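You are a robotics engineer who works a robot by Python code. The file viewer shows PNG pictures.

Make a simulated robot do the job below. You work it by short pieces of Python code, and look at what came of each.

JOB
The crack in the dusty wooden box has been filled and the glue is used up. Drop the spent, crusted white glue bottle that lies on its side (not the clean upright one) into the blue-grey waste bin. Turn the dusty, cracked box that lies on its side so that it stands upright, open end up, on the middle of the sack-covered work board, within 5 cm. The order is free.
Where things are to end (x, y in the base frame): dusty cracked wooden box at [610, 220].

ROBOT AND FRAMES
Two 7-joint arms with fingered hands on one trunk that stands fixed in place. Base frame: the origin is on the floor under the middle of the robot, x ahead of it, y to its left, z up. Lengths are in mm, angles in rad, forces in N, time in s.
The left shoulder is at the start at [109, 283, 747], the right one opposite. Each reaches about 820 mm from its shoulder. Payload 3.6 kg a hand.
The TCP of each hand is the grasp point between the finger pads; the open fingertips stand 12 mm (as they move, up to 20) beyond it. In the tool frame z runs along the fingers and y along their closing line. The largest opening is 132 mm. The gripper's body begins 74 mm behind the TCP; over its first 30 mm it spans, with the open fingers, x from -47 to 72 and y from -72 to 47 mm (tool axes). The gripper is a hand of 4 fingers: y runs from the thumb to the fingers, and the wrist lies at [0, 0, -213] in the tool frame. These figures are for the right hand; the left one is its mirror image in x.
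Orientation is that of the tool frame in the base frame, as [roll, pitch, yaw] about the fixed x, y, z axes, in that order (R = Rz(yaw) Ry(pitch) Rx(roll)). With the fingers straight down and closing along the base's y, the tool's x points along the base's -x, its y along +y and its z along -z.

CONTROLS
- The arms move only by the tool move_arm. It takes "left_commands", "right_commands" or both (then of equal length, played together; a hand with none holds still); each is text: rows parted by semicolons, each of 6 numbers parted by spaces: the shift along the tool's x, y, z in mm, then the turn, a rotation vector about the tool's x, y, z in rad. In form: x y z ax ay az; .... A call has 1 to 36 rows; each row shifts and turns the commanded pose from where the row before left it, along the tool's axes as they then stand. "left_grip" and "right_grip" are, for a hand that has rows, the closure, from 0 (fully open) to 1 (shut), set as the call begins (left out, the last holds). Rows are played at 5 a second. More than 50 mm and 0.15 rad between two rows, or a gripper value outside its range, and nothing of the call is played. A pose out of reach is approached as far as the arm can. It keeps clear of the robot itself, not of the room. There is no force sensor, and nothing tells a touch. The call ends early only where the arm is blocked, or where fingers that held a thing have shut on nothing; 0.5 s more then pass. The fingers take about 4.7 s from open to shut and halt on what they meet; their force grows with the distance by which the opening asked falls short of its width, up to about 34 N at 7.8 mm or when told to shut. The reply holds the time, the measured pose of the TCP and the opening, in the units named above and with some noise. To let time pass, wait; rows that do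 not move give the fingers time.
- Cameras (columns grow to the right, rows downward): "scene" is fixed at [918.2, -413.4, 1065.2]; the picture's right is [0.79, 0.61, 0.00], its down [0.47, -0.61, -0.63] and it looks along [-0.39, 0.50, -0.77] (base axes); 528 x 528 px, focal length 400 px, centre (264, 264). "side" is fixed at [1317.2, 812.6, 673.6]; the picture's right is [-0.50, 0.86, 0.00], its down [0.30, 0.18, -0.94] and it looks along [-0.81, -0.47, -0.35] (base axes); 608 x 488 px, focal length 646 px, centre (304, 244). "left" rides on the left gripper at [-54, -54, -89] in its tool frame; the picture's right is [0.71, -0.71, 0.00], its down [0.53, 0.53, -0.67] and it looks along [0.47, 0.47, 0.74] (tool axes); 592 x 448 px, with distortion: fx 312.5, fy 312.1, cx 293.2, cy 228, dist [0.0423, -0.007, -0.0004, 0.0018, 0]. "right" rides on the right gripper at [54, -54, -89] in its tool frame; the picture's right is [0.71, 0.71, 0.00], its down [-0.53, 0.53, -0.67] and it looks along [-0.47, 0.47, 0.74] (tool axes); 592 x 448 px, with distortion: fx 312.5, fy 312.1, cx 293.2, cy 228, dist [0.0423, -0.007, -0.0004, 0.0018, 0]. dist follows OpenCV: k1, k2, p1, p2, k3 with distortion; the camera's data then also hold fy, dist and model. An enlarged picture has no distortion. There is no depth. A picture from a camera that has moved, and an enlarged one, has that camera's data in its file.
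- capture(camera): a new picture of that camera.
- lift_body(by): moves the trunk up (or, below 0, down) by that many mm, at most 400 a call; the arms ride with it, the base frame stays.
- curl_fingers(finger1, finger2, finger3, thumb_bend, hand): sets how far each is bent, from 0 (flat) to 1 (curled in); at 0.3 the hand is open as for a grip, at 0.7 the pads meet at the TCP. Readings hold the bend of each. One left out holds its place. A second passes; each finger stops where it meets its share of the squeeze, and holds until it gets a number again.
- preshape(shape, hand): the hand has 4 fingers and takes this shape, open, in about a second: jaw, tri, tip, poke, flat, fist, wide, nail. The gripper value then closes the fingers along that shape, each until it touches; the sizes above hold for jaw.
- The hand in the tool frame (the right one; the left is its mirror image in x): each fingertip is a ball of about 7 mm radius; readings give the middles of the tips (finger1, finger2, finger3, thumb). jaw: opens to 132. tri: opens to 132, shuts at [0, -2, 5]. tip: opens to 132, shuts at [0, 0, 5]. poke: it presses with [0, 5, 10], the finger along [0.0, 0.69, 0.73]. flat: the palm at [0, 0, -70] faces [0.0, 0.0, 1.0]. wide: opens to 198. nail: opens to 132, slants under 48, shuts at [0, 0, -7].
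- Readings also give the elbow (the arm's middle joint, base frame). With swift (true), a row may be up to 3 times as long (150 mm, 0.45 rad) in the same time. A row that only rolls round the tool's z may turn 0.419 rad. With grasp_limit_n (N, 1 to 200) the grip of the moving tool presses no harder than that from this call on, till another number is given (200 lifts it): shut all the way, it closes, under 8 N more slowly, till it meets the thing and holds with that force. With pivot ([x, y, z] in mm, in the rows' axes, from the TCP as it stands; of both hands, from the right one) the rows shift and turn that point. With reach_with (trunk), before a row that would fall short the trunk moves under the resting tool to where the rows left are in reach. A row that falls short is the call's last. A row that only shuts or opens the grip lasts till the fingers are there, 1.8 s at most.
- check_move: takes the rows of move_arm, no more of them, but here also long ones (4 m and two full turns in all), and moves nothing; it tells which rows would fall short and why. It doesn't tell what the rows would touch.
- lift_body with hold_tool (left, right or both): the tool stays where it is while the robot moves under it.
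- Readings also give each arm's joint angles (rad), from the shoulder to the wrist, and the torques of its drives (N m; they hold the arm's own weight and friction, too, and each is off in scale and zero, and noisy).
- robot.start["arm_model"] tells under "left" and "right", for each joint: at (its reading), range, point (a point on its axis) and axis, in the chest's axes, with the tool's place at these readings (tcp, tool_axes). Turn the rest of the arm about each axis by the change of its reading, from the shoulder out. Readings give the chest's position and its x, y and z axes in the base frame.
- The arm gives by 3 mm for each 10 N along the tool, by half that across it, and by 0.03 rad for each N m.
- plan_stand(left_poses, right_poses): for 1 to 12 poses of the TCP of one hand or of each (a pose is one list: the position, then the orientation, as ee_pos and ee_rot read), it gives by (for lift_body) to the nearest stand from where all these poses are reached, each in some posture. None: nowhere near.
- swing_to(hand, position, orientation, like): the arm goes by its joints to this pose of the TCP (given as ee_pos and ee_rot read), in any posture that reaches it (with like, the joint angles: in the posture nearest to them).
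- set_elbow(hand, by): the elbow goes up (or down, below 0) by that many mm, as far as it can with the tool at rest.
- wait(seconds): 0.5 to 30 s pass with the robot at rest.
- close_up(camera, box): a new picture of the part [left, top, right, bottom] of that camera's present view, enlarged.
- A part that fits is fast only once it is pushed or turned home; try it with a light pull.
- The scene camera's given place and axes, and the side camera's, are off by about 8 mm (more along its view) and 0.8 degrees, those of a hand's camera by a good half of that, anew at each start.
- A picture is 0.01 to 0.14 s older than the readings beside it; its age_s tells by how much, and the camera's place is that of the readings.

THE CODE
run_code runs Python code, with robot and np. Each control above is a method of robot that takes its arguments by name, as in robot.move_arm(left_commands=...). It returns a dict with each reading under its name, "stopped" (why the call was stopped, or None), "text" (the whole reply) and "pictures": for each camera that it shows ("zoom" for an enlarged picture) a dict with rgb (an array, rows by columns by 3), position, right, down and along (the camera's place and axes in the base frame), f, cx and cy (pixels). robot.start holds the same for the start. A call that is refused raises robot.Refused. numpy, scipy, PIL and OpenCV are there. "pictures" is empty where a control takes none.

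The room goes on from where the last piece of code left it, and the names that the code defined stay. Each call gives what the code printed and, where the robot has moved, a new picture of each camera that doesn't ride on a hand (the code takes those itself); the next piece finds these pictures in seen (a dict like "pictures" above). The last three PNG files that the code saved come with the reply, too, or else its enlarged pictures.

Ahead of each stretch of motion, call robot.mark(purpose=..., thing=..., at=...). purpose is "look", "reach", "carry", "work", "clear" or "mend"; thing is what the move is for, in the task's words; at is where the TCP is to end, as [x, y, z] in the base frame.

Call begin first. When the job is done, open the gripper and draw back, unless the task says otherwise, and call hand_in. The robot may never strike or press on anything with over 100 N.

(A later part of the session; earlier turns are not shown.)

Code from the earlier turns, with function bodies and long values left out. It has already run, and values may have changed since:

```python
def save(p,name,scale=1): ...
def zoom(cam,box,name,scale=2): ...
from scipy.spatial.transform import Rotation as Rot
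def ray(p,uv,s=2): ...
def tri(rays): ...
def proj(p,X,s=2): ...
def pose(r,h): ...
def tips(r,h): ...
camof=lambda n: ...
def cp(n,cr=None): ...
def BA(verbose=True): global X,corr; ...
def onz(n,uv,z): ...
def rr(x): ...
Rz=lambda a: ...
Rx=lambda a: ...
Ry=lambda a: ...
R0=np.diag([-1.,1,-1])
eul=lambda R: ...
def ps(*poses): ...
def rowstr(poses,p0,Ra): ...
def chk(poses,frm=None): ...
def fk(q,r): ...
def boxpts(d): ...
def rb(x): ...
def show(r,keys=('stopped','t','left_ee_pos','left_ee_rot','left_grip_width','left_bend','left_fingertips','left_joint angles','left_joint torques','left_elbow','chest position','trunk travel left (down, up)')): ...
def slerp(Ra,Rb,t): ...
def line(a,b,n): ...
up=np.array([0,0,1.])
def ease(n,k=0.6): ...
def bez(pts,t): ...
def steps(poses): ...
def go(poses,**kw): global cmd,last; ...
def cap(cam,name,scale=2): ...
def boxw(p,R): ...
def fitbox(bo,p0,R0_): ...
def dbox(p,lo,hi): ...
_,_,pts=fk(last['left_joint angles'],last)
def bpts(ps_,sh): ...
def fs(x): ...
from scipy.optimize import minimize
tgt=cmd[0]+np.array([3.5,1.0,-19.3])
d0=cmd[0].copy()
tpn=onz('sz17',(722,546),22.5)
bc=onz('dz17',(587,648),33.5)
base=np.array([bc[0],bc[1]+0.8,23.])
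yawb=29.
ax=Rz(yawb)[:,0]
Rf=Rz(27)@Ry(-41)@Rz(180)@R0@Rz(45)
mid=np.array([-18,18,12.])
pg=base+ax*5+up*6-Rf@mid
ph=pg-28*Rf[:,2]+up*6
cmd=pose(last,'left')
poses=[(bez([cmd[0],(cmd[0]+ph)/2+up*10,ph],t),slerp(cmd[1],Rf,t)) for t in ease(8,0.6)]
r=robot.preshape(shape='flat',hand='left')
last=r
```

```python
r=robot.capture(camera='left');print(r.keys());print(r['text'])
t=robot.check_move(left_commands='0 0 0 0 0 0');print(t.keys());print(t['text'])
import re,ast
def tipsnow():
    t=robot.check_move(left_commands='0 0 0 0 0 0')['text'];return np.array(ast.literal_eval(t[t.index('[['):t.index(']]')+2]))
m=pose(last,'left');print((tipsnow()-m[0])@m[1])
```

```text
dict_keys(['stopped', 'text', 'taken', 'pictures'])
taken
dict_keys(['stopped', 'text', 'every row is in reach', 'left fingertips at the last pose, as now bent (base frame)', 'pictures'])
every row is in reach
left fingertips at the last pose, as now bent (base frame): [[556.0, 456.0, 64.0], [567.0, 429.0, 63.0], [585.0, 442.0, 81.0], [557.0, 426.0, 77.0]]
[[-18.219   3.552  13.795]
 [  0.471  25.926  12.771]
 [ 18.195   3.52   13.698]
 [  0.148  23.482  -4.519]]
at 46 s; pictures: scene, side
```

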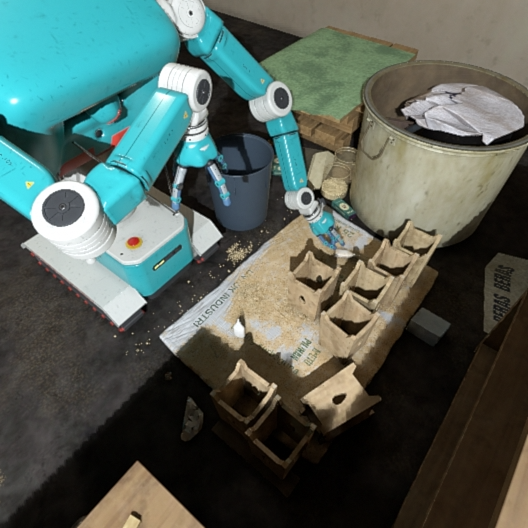

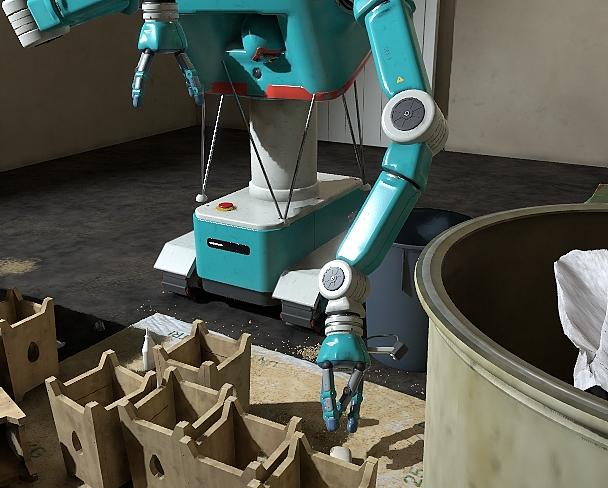

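```python
bc=onz('dz18',(591,651),33.5);tpn=onz('sz18',(843,669),22.5);print(bc,tpn,np.degrees(np.arctan2(*(tpn-bc)[1::-1])))
cl=(onz('dz18',(477,738),23)+onz('dz18',(705,740),23))/2;print(cl)
r=robot.curl_fingers(finger1=0.44,finger2=0.395,hand='left');last=r;show(r)
m=pose(last,'left');print((tipsnow()-m[0])@m[1])
mid=np.array([-14,20,13.8])
base=np.array([565.4,445.6,23.])
for s_,h in [(6,7),(7,7),(8,7),(9,7),(10,7),(11,7),(12,7),(14,7)]:
    pg=base+ax*s_+up*h-Rf@mid
    print(s_,h,round(np.linalg.norm(pg-213*Rf[:,2]-pts[1]),1),chk([(pg,Rf)],m).split('\n')[0][:100])
```

```text
[565.601 445.209  33.5  ] [640.28  485.407  22.5  ] 28.292961622413813
[571.252 448.255  23.   ]
stopped None
t 49.6
left_ee_pos [563.0, 447.8, 84.4]
left_ee_rot [-2.586, -0.483, -0.449]
left_grip_width 36.5
left_bend [0.47, 0.4, 0.59, 0.81]
left_fingertips [[-43.2, -0.4, 11.4], [0.2, 55.5, 4.6], [18.0, -0.1, 13.7], [0.1, 22.0, -6.8]]
left_joint angles [0.93, 0.744, -1.302, 0.887, -0.14, -0.593, -0.255]
left_joint torques [8.82, 7.01, 2.78, -0.07, -0.24, -0.26, 0.26]
left_elbow [285.2, 434.4, 486.2]
chest position [100.2, -0.2, 722.0]
trunk travel left (down, up) [0.0, 676.0]
[[-43.868   3.501  11.152]
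 [ -0.307  60.306   5.433]
 [ 18.203   3.386  13.653]
 [  0.592  24.773  -6.508]]
6 7 599.9 every row is in reach
7 7 600.5 every row is in reach
8 7 601.0 every row is in reach
9 7 601.6 every row is in reach
10 7 602.1 every row is in reach
11 7 602.7 every row is in reach
12 7 603.3 every row is in reach
14 7 604.4 every row is in reach
at 50 s; pictures: scene, side
```

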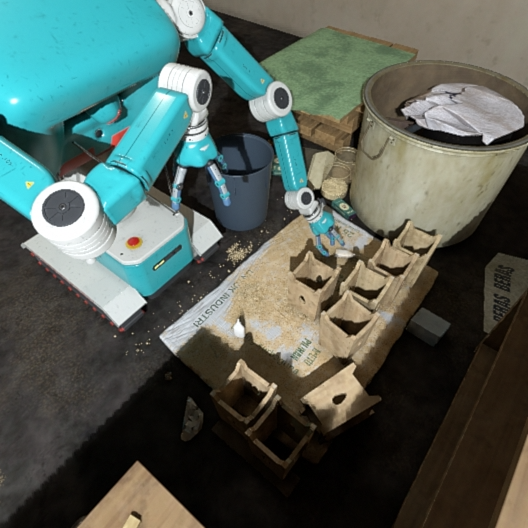

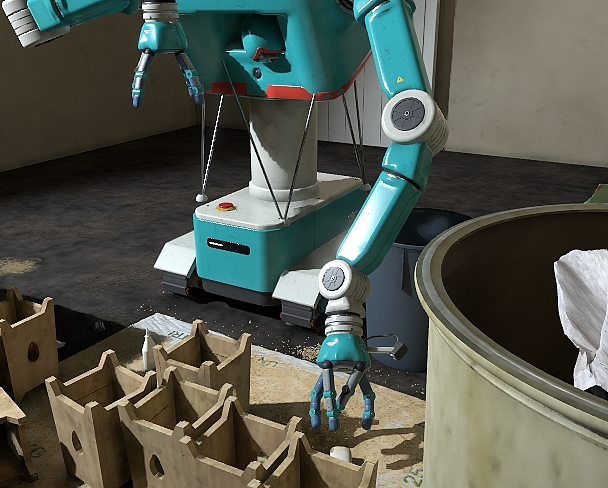

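```python
yawb=28.5;ax=Rz(yawb)[:,0];lat=Rz(yawb)[:,1];base=np.array([565.6,445.4,23.])
f1c=np.array([-28.5,3.5,13.6]);f2c=np.array([0,39.5,12.8]);S=pts[1]
def dec(x):
    R=Rot.from_rotvec(x[3:6]/100).as_matrix()@Rf;p=x[:3];return p,R,p+R@f1c-base,p+R@f2c-base
cons=[{'type':'ineq','fun':lambda x:np.array([dec(x)[2]@ax-x[6],dec(x)[3]@ax-x[6],6.5-dec(x)[2][2],6.5-dec(x)[3][2],601.8-np.linalg.norm(x[:3]-213*dec(x)[1][:,2]-S)])},{'type':'eq','fun':lambda x:(dec(x)[2]+dec(x)[3])@lat}]
o=minimize(lambda x:-x[6]+0.002*x[3:6]@x[3:6],np.r_[pg,0,0,0,5],constraints=cons);print(o.x)
pg,Rf2,a_,b_=dec(o.x);print(pg,a_,b_)
m=pose(last,'left');cmd=m
poses=[(cmd[0]+(pg-cmd[0])*t,slerp(cmd[1],Rf2,t)) for t in (0.2,0.5,0.75,0.9,0.97,1,1)]
print(chk(poses,m))
ft=(tipsnow()-m[0])@m[1];print([(Rz(yawb).T@(pg+Rf2@f-base)).round(1) for f in ft])
go(poses)
print([(Rz(yawb).T@(f-base)).round(1) for f in tipsnow()])
m=pose(last,'left');print([(Rz(yawb).T@(m[0]+m[1]@f-base)).round(1) for f in (f1c,f2c)])
cap('left','l19')
zoom('side',[285,385,400,477],'dz19')
zoom('scene',[290,200,378,288],'sz19')
```

```text
[577.145 460.522  55.551  -5.941  -2.093  12.527   7.343]
[577.145 460.522  55.551] [-4.503 23.682  6.5  ] [ 17.409 -16.675   6.5  ]
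every row is in reach
left fingertips at the last pose, as now bent (base frame): [[540.0, 472.0, 25.0], [578.0, 407.0, 25.0], [599.0, 457.0, 53.0], [573.0, 435.0, 50.0]]
[array([-9.7, 36. ,  1.5]), array([ -6.7, -40.6,   2.4]), array([35.6, -5.9, 29.9]), array([  2. , -12.1,  27.6])]
err [ 0.6 -3.2 -1.8] [-0.004  0.007 -0.006]
stopped None
t 54.1
left_ee_pos [577.7, 457.3, 53.8]
left_ee_rot [-2.651, -0.518, -0.304]
left_grip_width 40.4
left_bend [0.44, 0.39, 0.59, 0.81]
left_fingertips [[-48.9, 0.5, 5.4], [0.3, 58.6, 5.4], [18.0, -0.1, 13.7], [0.1, 22.0, -6.8]]
left_joint angles [0.988, 0.487, -1.246, 0.335, -0.194, -0.319, -0.131]
left_joint torques [9.63, 6.22, 1.47, -0.77, -0.06, -0.35, 0.23]
left_elbow [298.3, 358.5, 460.4]
chest position [100.2, -0.2, 722.0]
trunk travel left (down, up) [0.0, 676.0]
[array([-9.8, 35.6,  2. ]), array([ -7.4, -39.7,   2. ]), array([34.9, -5.7, 30. ]), array([  1.5, -12.7,  27. ])]
[array([ 6.2, 19.9,  4.8]), array([  5.9, -26. ,   4.8])]
dz19 (488, 608, 3) 3416.2 100.5 -744.7
sz19 (528, 528, 3) 2403.1 -156.0 384.0
at 55 s; pictures: scene, side, l19.png, dz19.png, sz19.png
```

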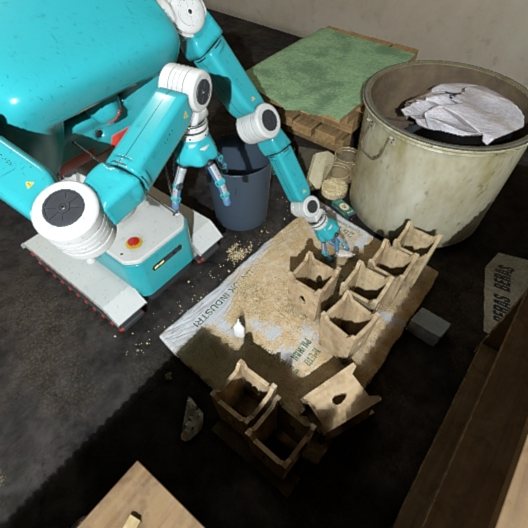

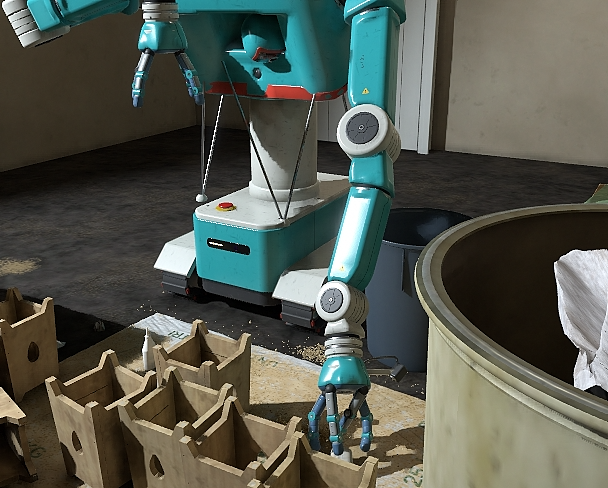

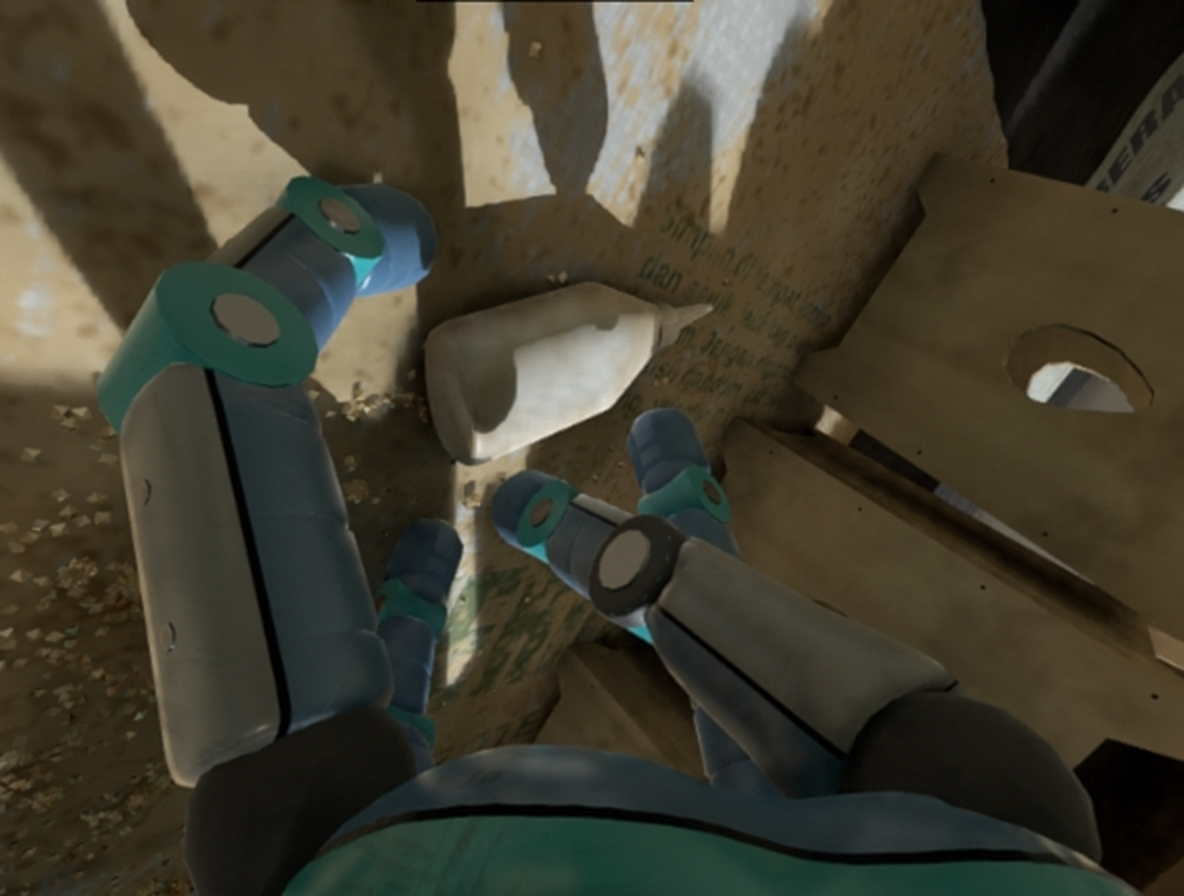

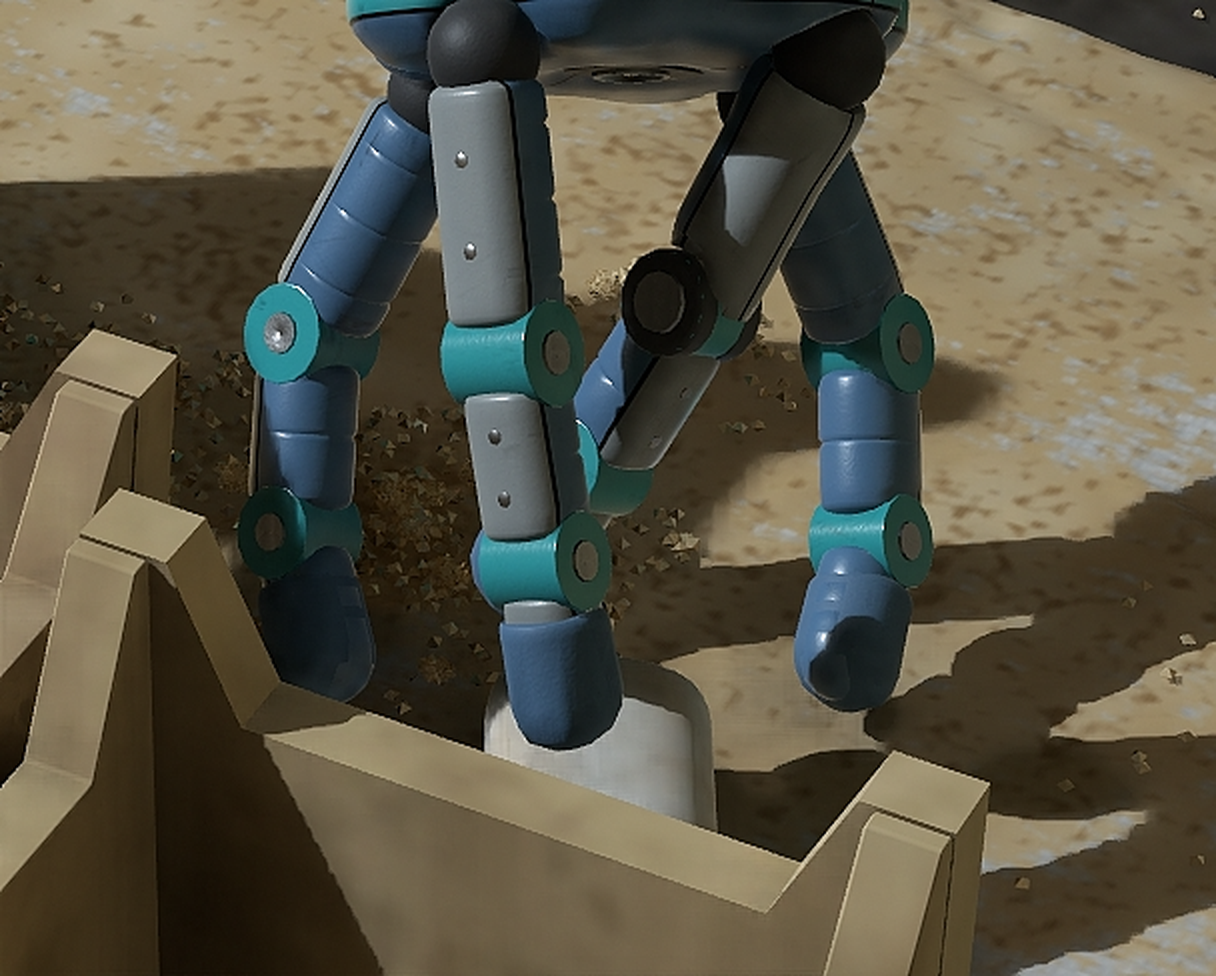

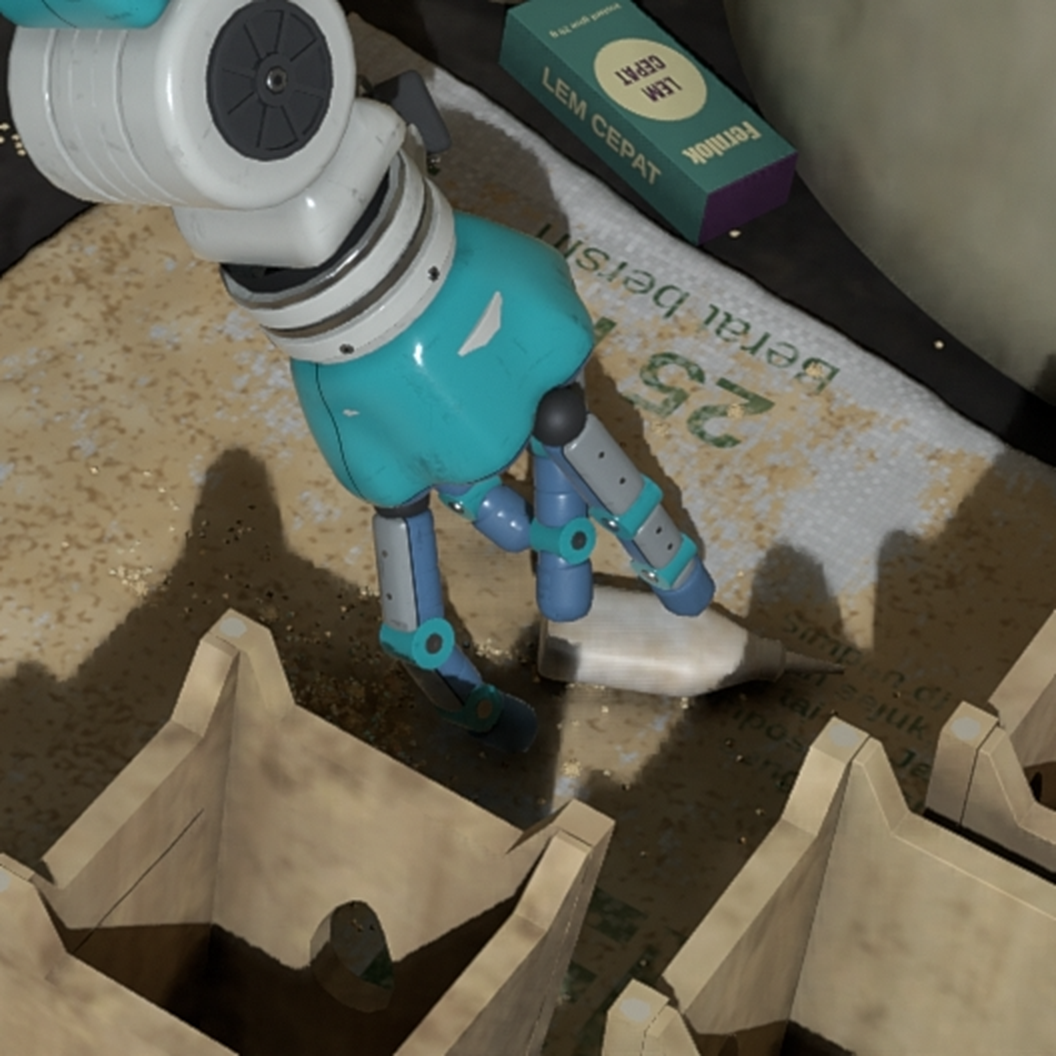

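```python
T=tips(last,'left');Rq=Rz(yawb).T
for i,(d_,s_) in enumerate([((848,667),(510,528)),((325,655),(513,728)),((560,702),(690,592))]):
    w,e=tri([ray(cp('dz19'),d_),ray(cp('sz19'),s_)]);print(i,Rq@(w-base),Rq@(T[i]-base),e)
m=pose(last,'left')
for f in [(-28.7,0,12.5),(0,38.4,11.5),(-30,0,13.5),(0,34.5,13.5)]:
    w=m[0]+m[1]@f;print(Rq@(w-base),proj(cp('l19'),w).round(),proj(cp('sz19'),w).round(),proj(cp('dz19'),w).round())
print(np.linalg.norm(m[0]-213*m[1][:,2]-S))
print(Rq@(onz('sz19',(540,678),20)-base),Rq@(onz('l19',(462,400),33)-base),Rq@(onz('l19',(428,360),17)-base))
```

```text
0 [-12.359  38.694  -0.863] [-10.012  34.888   2.245] [0.4, 0.4]
1 [ -7.957 -39.55    2.451] [ -7.658 -41.206   2.823] [0.7, 0.7]
2 [36.541 -5.907 30.104] [36.038 -6.279 29.255] [0.0, 0.0]
[ 6.994 22.772  7.01 ] [500. 315.] [578. 559.] [750. 705.]
[  5.599 -25.153   6.268] [489. 493.] [565. 685.] [420. 698.]
[ 6.85  23.597  5.6  ] [495. 308.] [577. 560.] [756. 712.]
[  8.722 -22.078   6.332] [500. 479.] [576. 678.] [441. 712.]
602.6945785627214
[ -0.606 -15.714  -3.   ] [-3.452  8.581 10.   ] [-1.869  8.143 -6.   ]
at 55 s; pictures: none, as the robot has not moved
```

```python
r=robot.preshape(shape='flat',hand='left');last=r;show(r)
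print([(Rq@(t-base)).round(1) for t in tips(last,'left')])
cap('left','l20')
zoom('side',[285,385,400,477],'dz20')
zoom('scene',[290,200,378,288],'sz20')
print([(Rq@(f-base)).round(1) for f in tipsnow()])
```

```text
stopped None
t 55.5
left_ee_pos [577.6, 457.7, 53.9]
left_ee_rot [-2.651, -0.518, -0.304]
left_grip_width 0.2
left_bend [0.57, 0.52, 0.59, 0.73]
left_fingertips [[-21.3, -0.2, 13.8], [0.0, 30.5, 14.7], [18.0, -0.1, 13.7], [-0.4, 22.9, -7.0]]
left_joint angles [0.988, 0.489, -1.246, 0.339, -0.192, -0.323, -0.133]
left_joint torques [9.4, 5.89, 1.47, -0.81, -0.1, -0.19, 0.25]
left_elbow [298.3, 358.5, 460.4]
chest position [100.2, -0.2, 722.1]
trunk travel left (down, up) [0.0, 676.0]
[array([12.5, 18.7,  9.9]), array([ 11.5, -18.5,   7.1]), array([36.1, -5.9, 29.4]), array([  0.9, -12.7,  26.7])]
dz20 (488, 608, 3) 3416.2 100.5 -744.7
sz20 (528, 528, 3) 2403.1 -156.0 384.0
[array([ 8.1, 22.5,  7. ]), array([ 14.5, -11.8,  12. ]), array([34.9, -5.7, 30. ]), array([ 4.3, -9.6, 27. ])]
at 57 s; pictures: scene, side, l20.png, dz20.png, sz20.png
```

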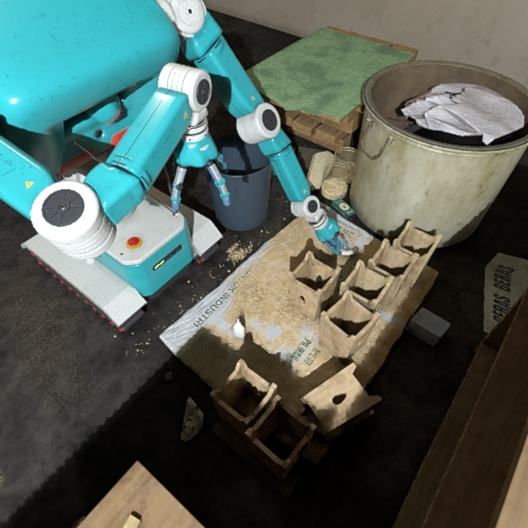

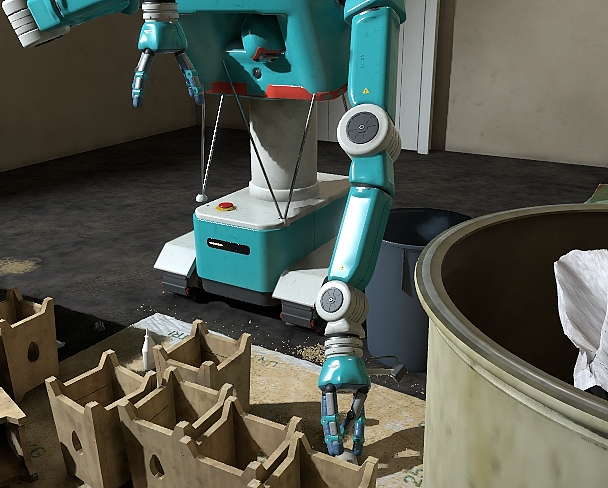

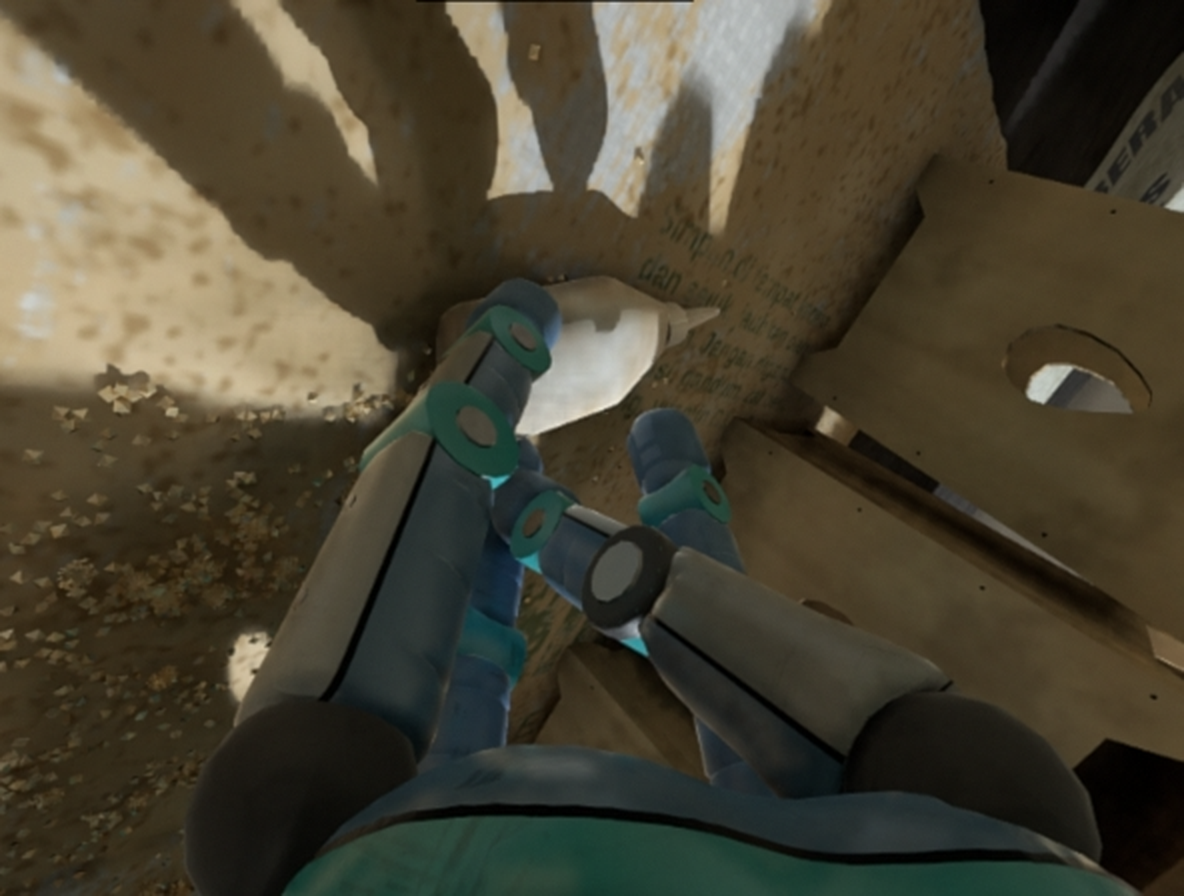

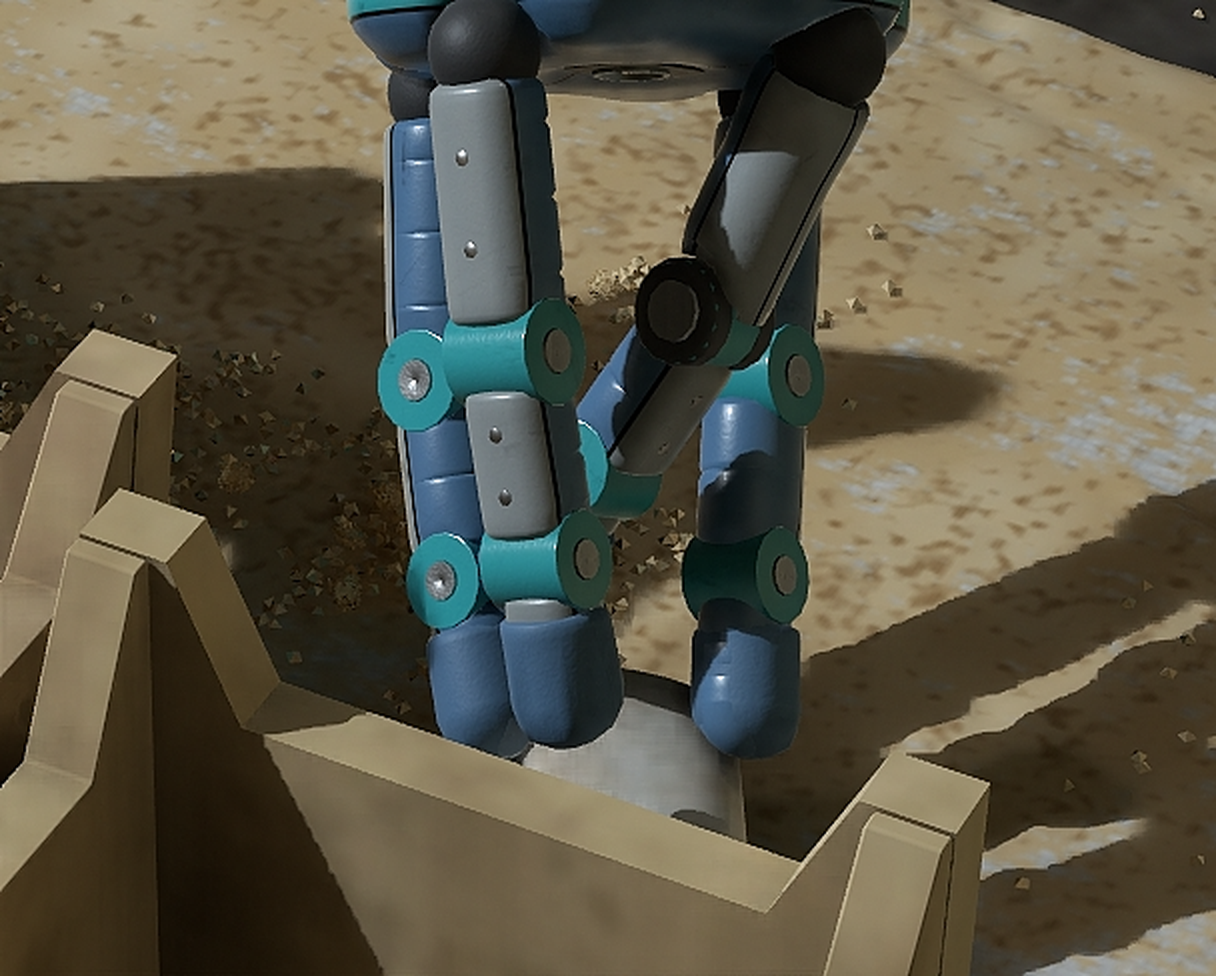

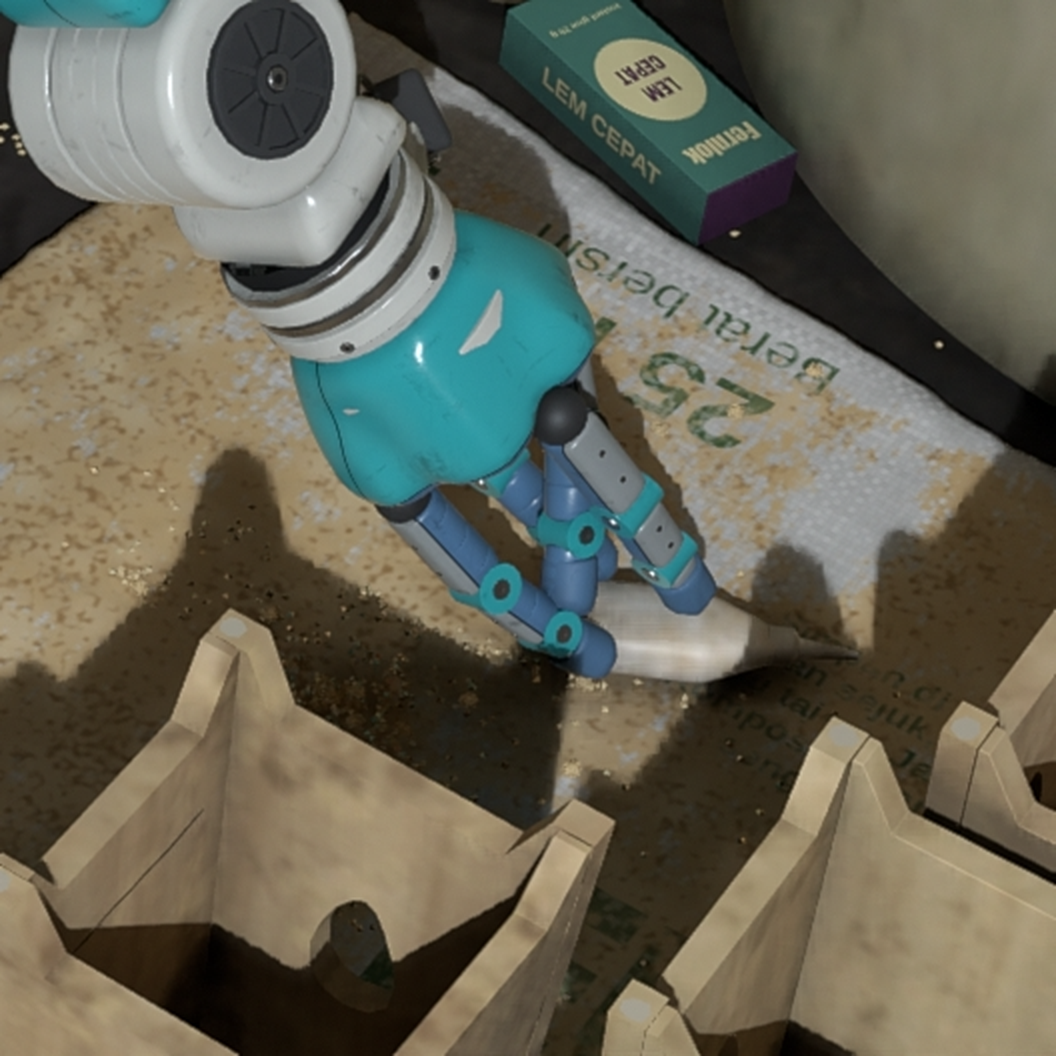

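```python
d0=cmd[0].copy();dr=-Rz(25)[:,0]
robot.mark(purpose='mend',thing='spent, crusted white glue bottle',at=[float(v) for v in (d0+dr*95).round()])
go([(d0+dr*s_-up*h,cmd[1]) for s_,h in ((2,1),(5,1.8),(8,2))])
print([(Rq@(t-base)).round(1) for t in tips(last,'left')])
cap('left','l21')
zoom('side',[285,385,400,477],'dz21')
zoom('scene',[290,200,378,288],'sz21')
```

```text
err [ 3.6 -0.5  0.3] [ 0.004  0.003 -0.004]
stopped None
t 58.6
left_ee_pos [573.5, 456.6, 53.9]
left_ee_rot [-2.641, -0.52, -0.307]
left_grip_width 0.2
left_bend [0.55, 0.57, 0.59, 0.88]
left_fingertips [[-25.0, -0.2, 14.3], [0.3, 23.3, 12.3], [18.0, -0.1, 13.7], [0.2, 17.9, -6.0]]
left_joint angles [0.976, 0.506, -1.244, 0.389, -0.204, -0.36, -0.124]
left_joint torques [4.09, 2.03, 0.55, 0.53, 0.36, 0.83, 0.35]
left_elbow [297.8, 366.2, 459.2]
chest position [99.7, -0.5, 722.2]
trunk travel left (down, up) [0.0, 676.0]
[array([ 6.6, 22.1,  7.7]), array([  9.6, -12.1,  12. ]), array([32. , -4.8, 29.5]), array([ 0.2, -8.1, 28.1])]
dz21 (488, 608, 3) 3416.2 100.5 -744.7
sz21 (528, 528, 3) 2403.1 -156.0 384.0
at 60 s; pictures: scene, side, l21.png, dz21.png, sz21.png
```

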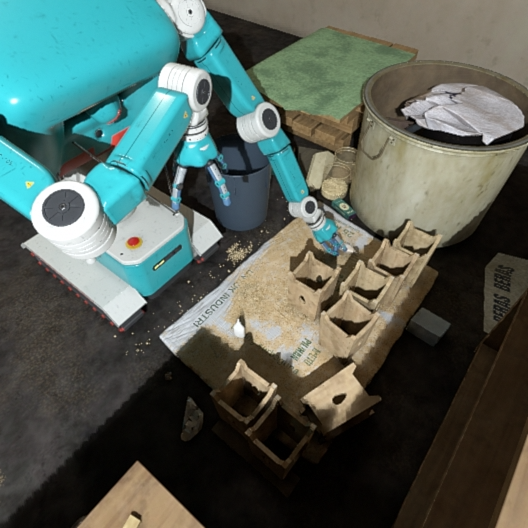

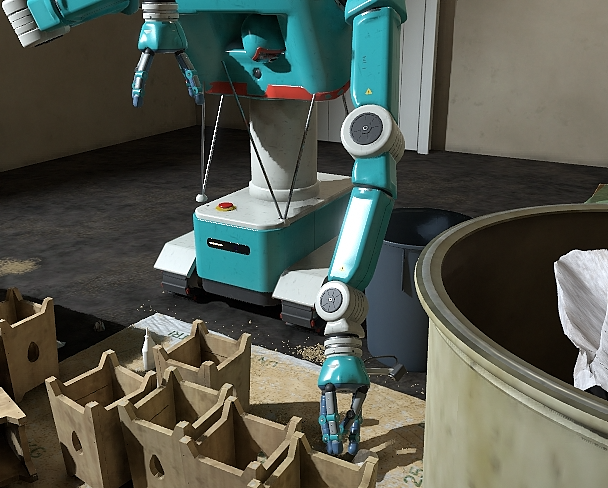

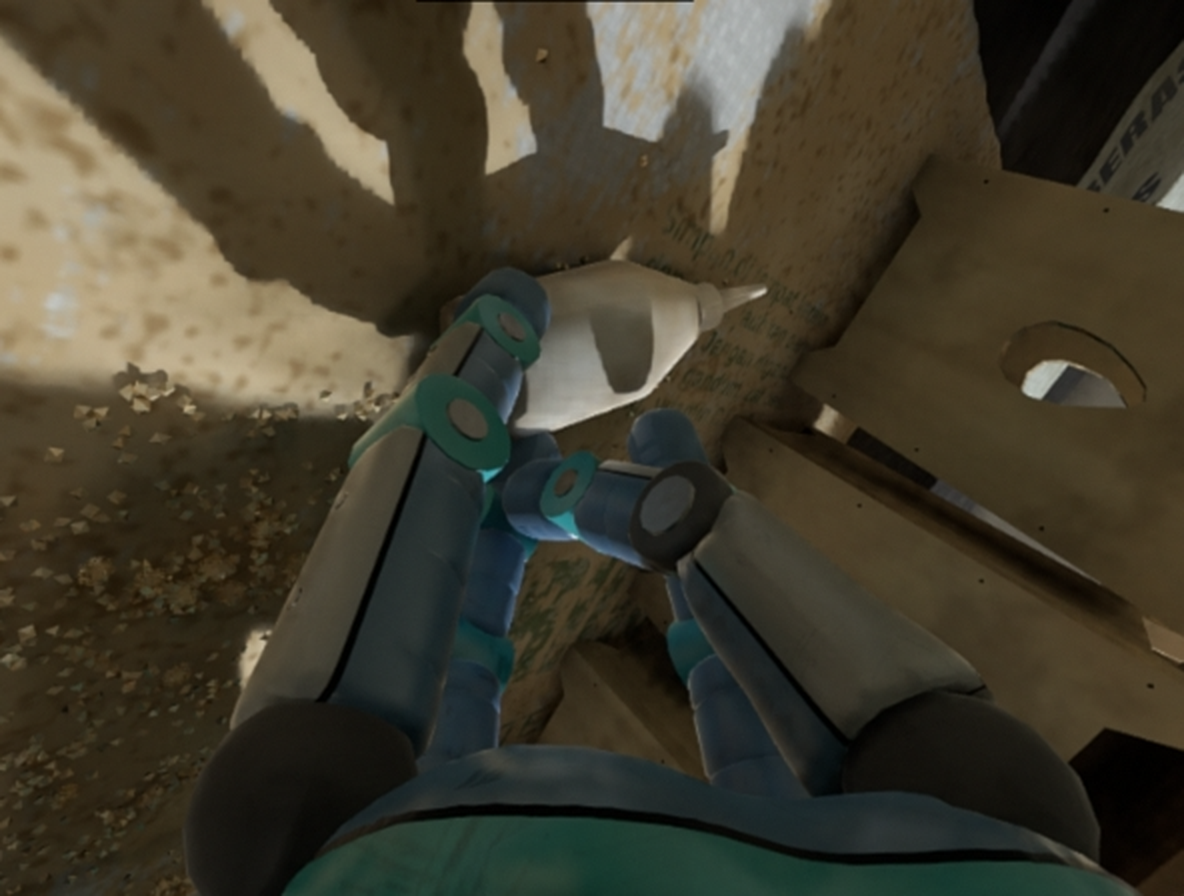

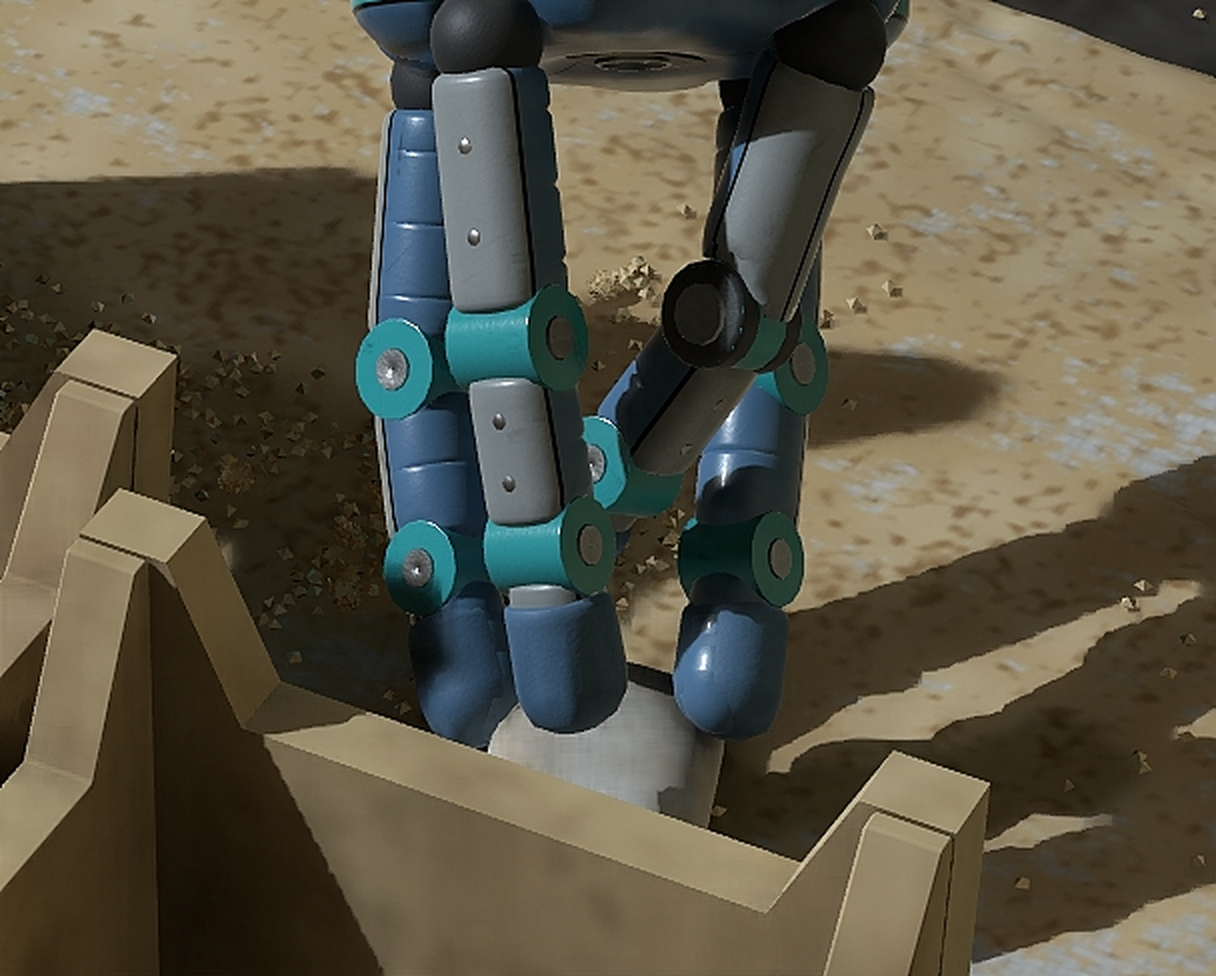

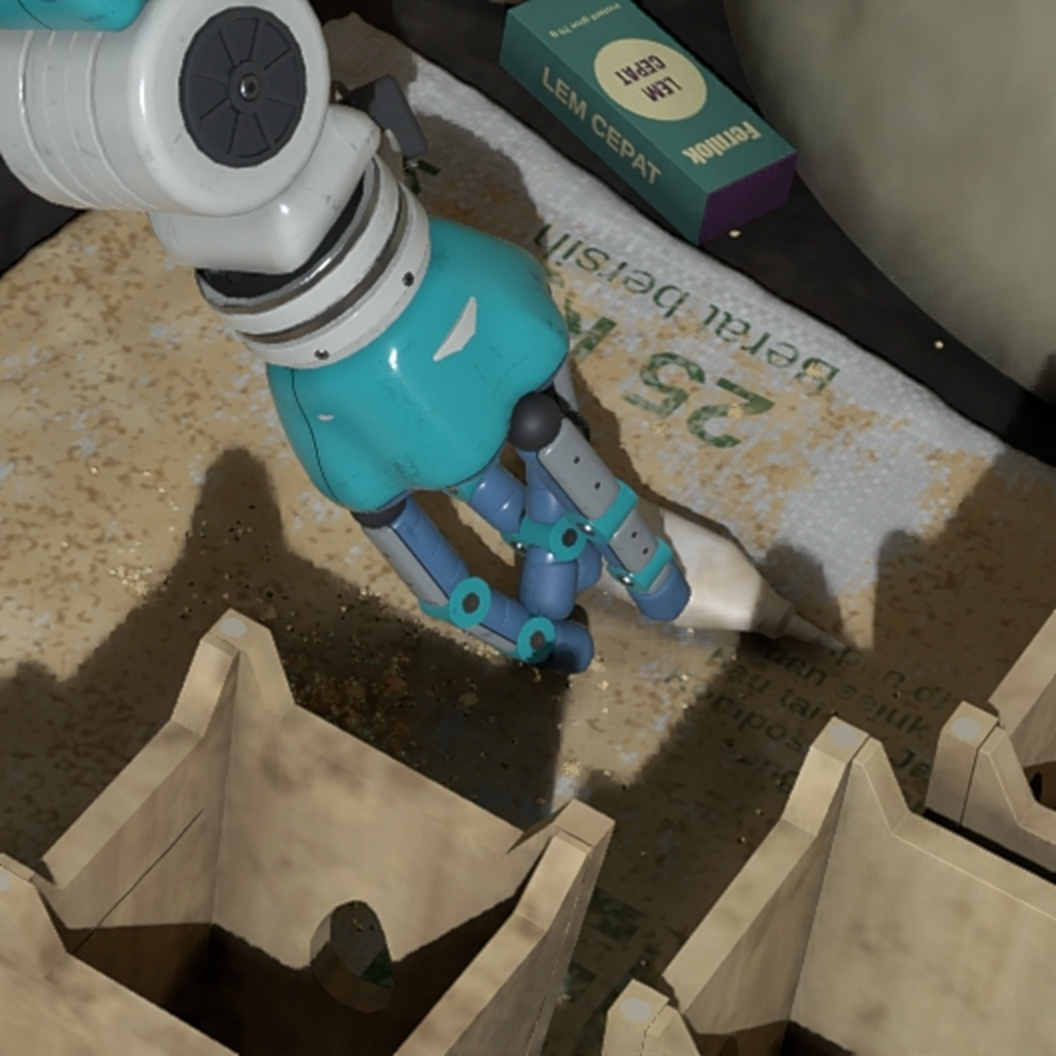

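```python
zoom('left',[180,60,440,257],'lz22')
zoom('side',[305,395,420,487],'dz22')
zoom('scene',[300,205,388,293],'sz22')
print(tipsnow())
```

```text
lz22 (450, 592, 3) 717.4 258.8 382.5
dz22 (488, 608, 3) 3416.2 -5.3 -797.5
sz22 (528, 528, 3) 2403.1 -216.0 354.0
[[562. 463.  33.]
 [576. 436.  31.]
 [592. 454.  51.]
 [566. 433.  48.]]
at 64 s; pictures: scene, side, lz22.png, dz22.png, sz22.png
```

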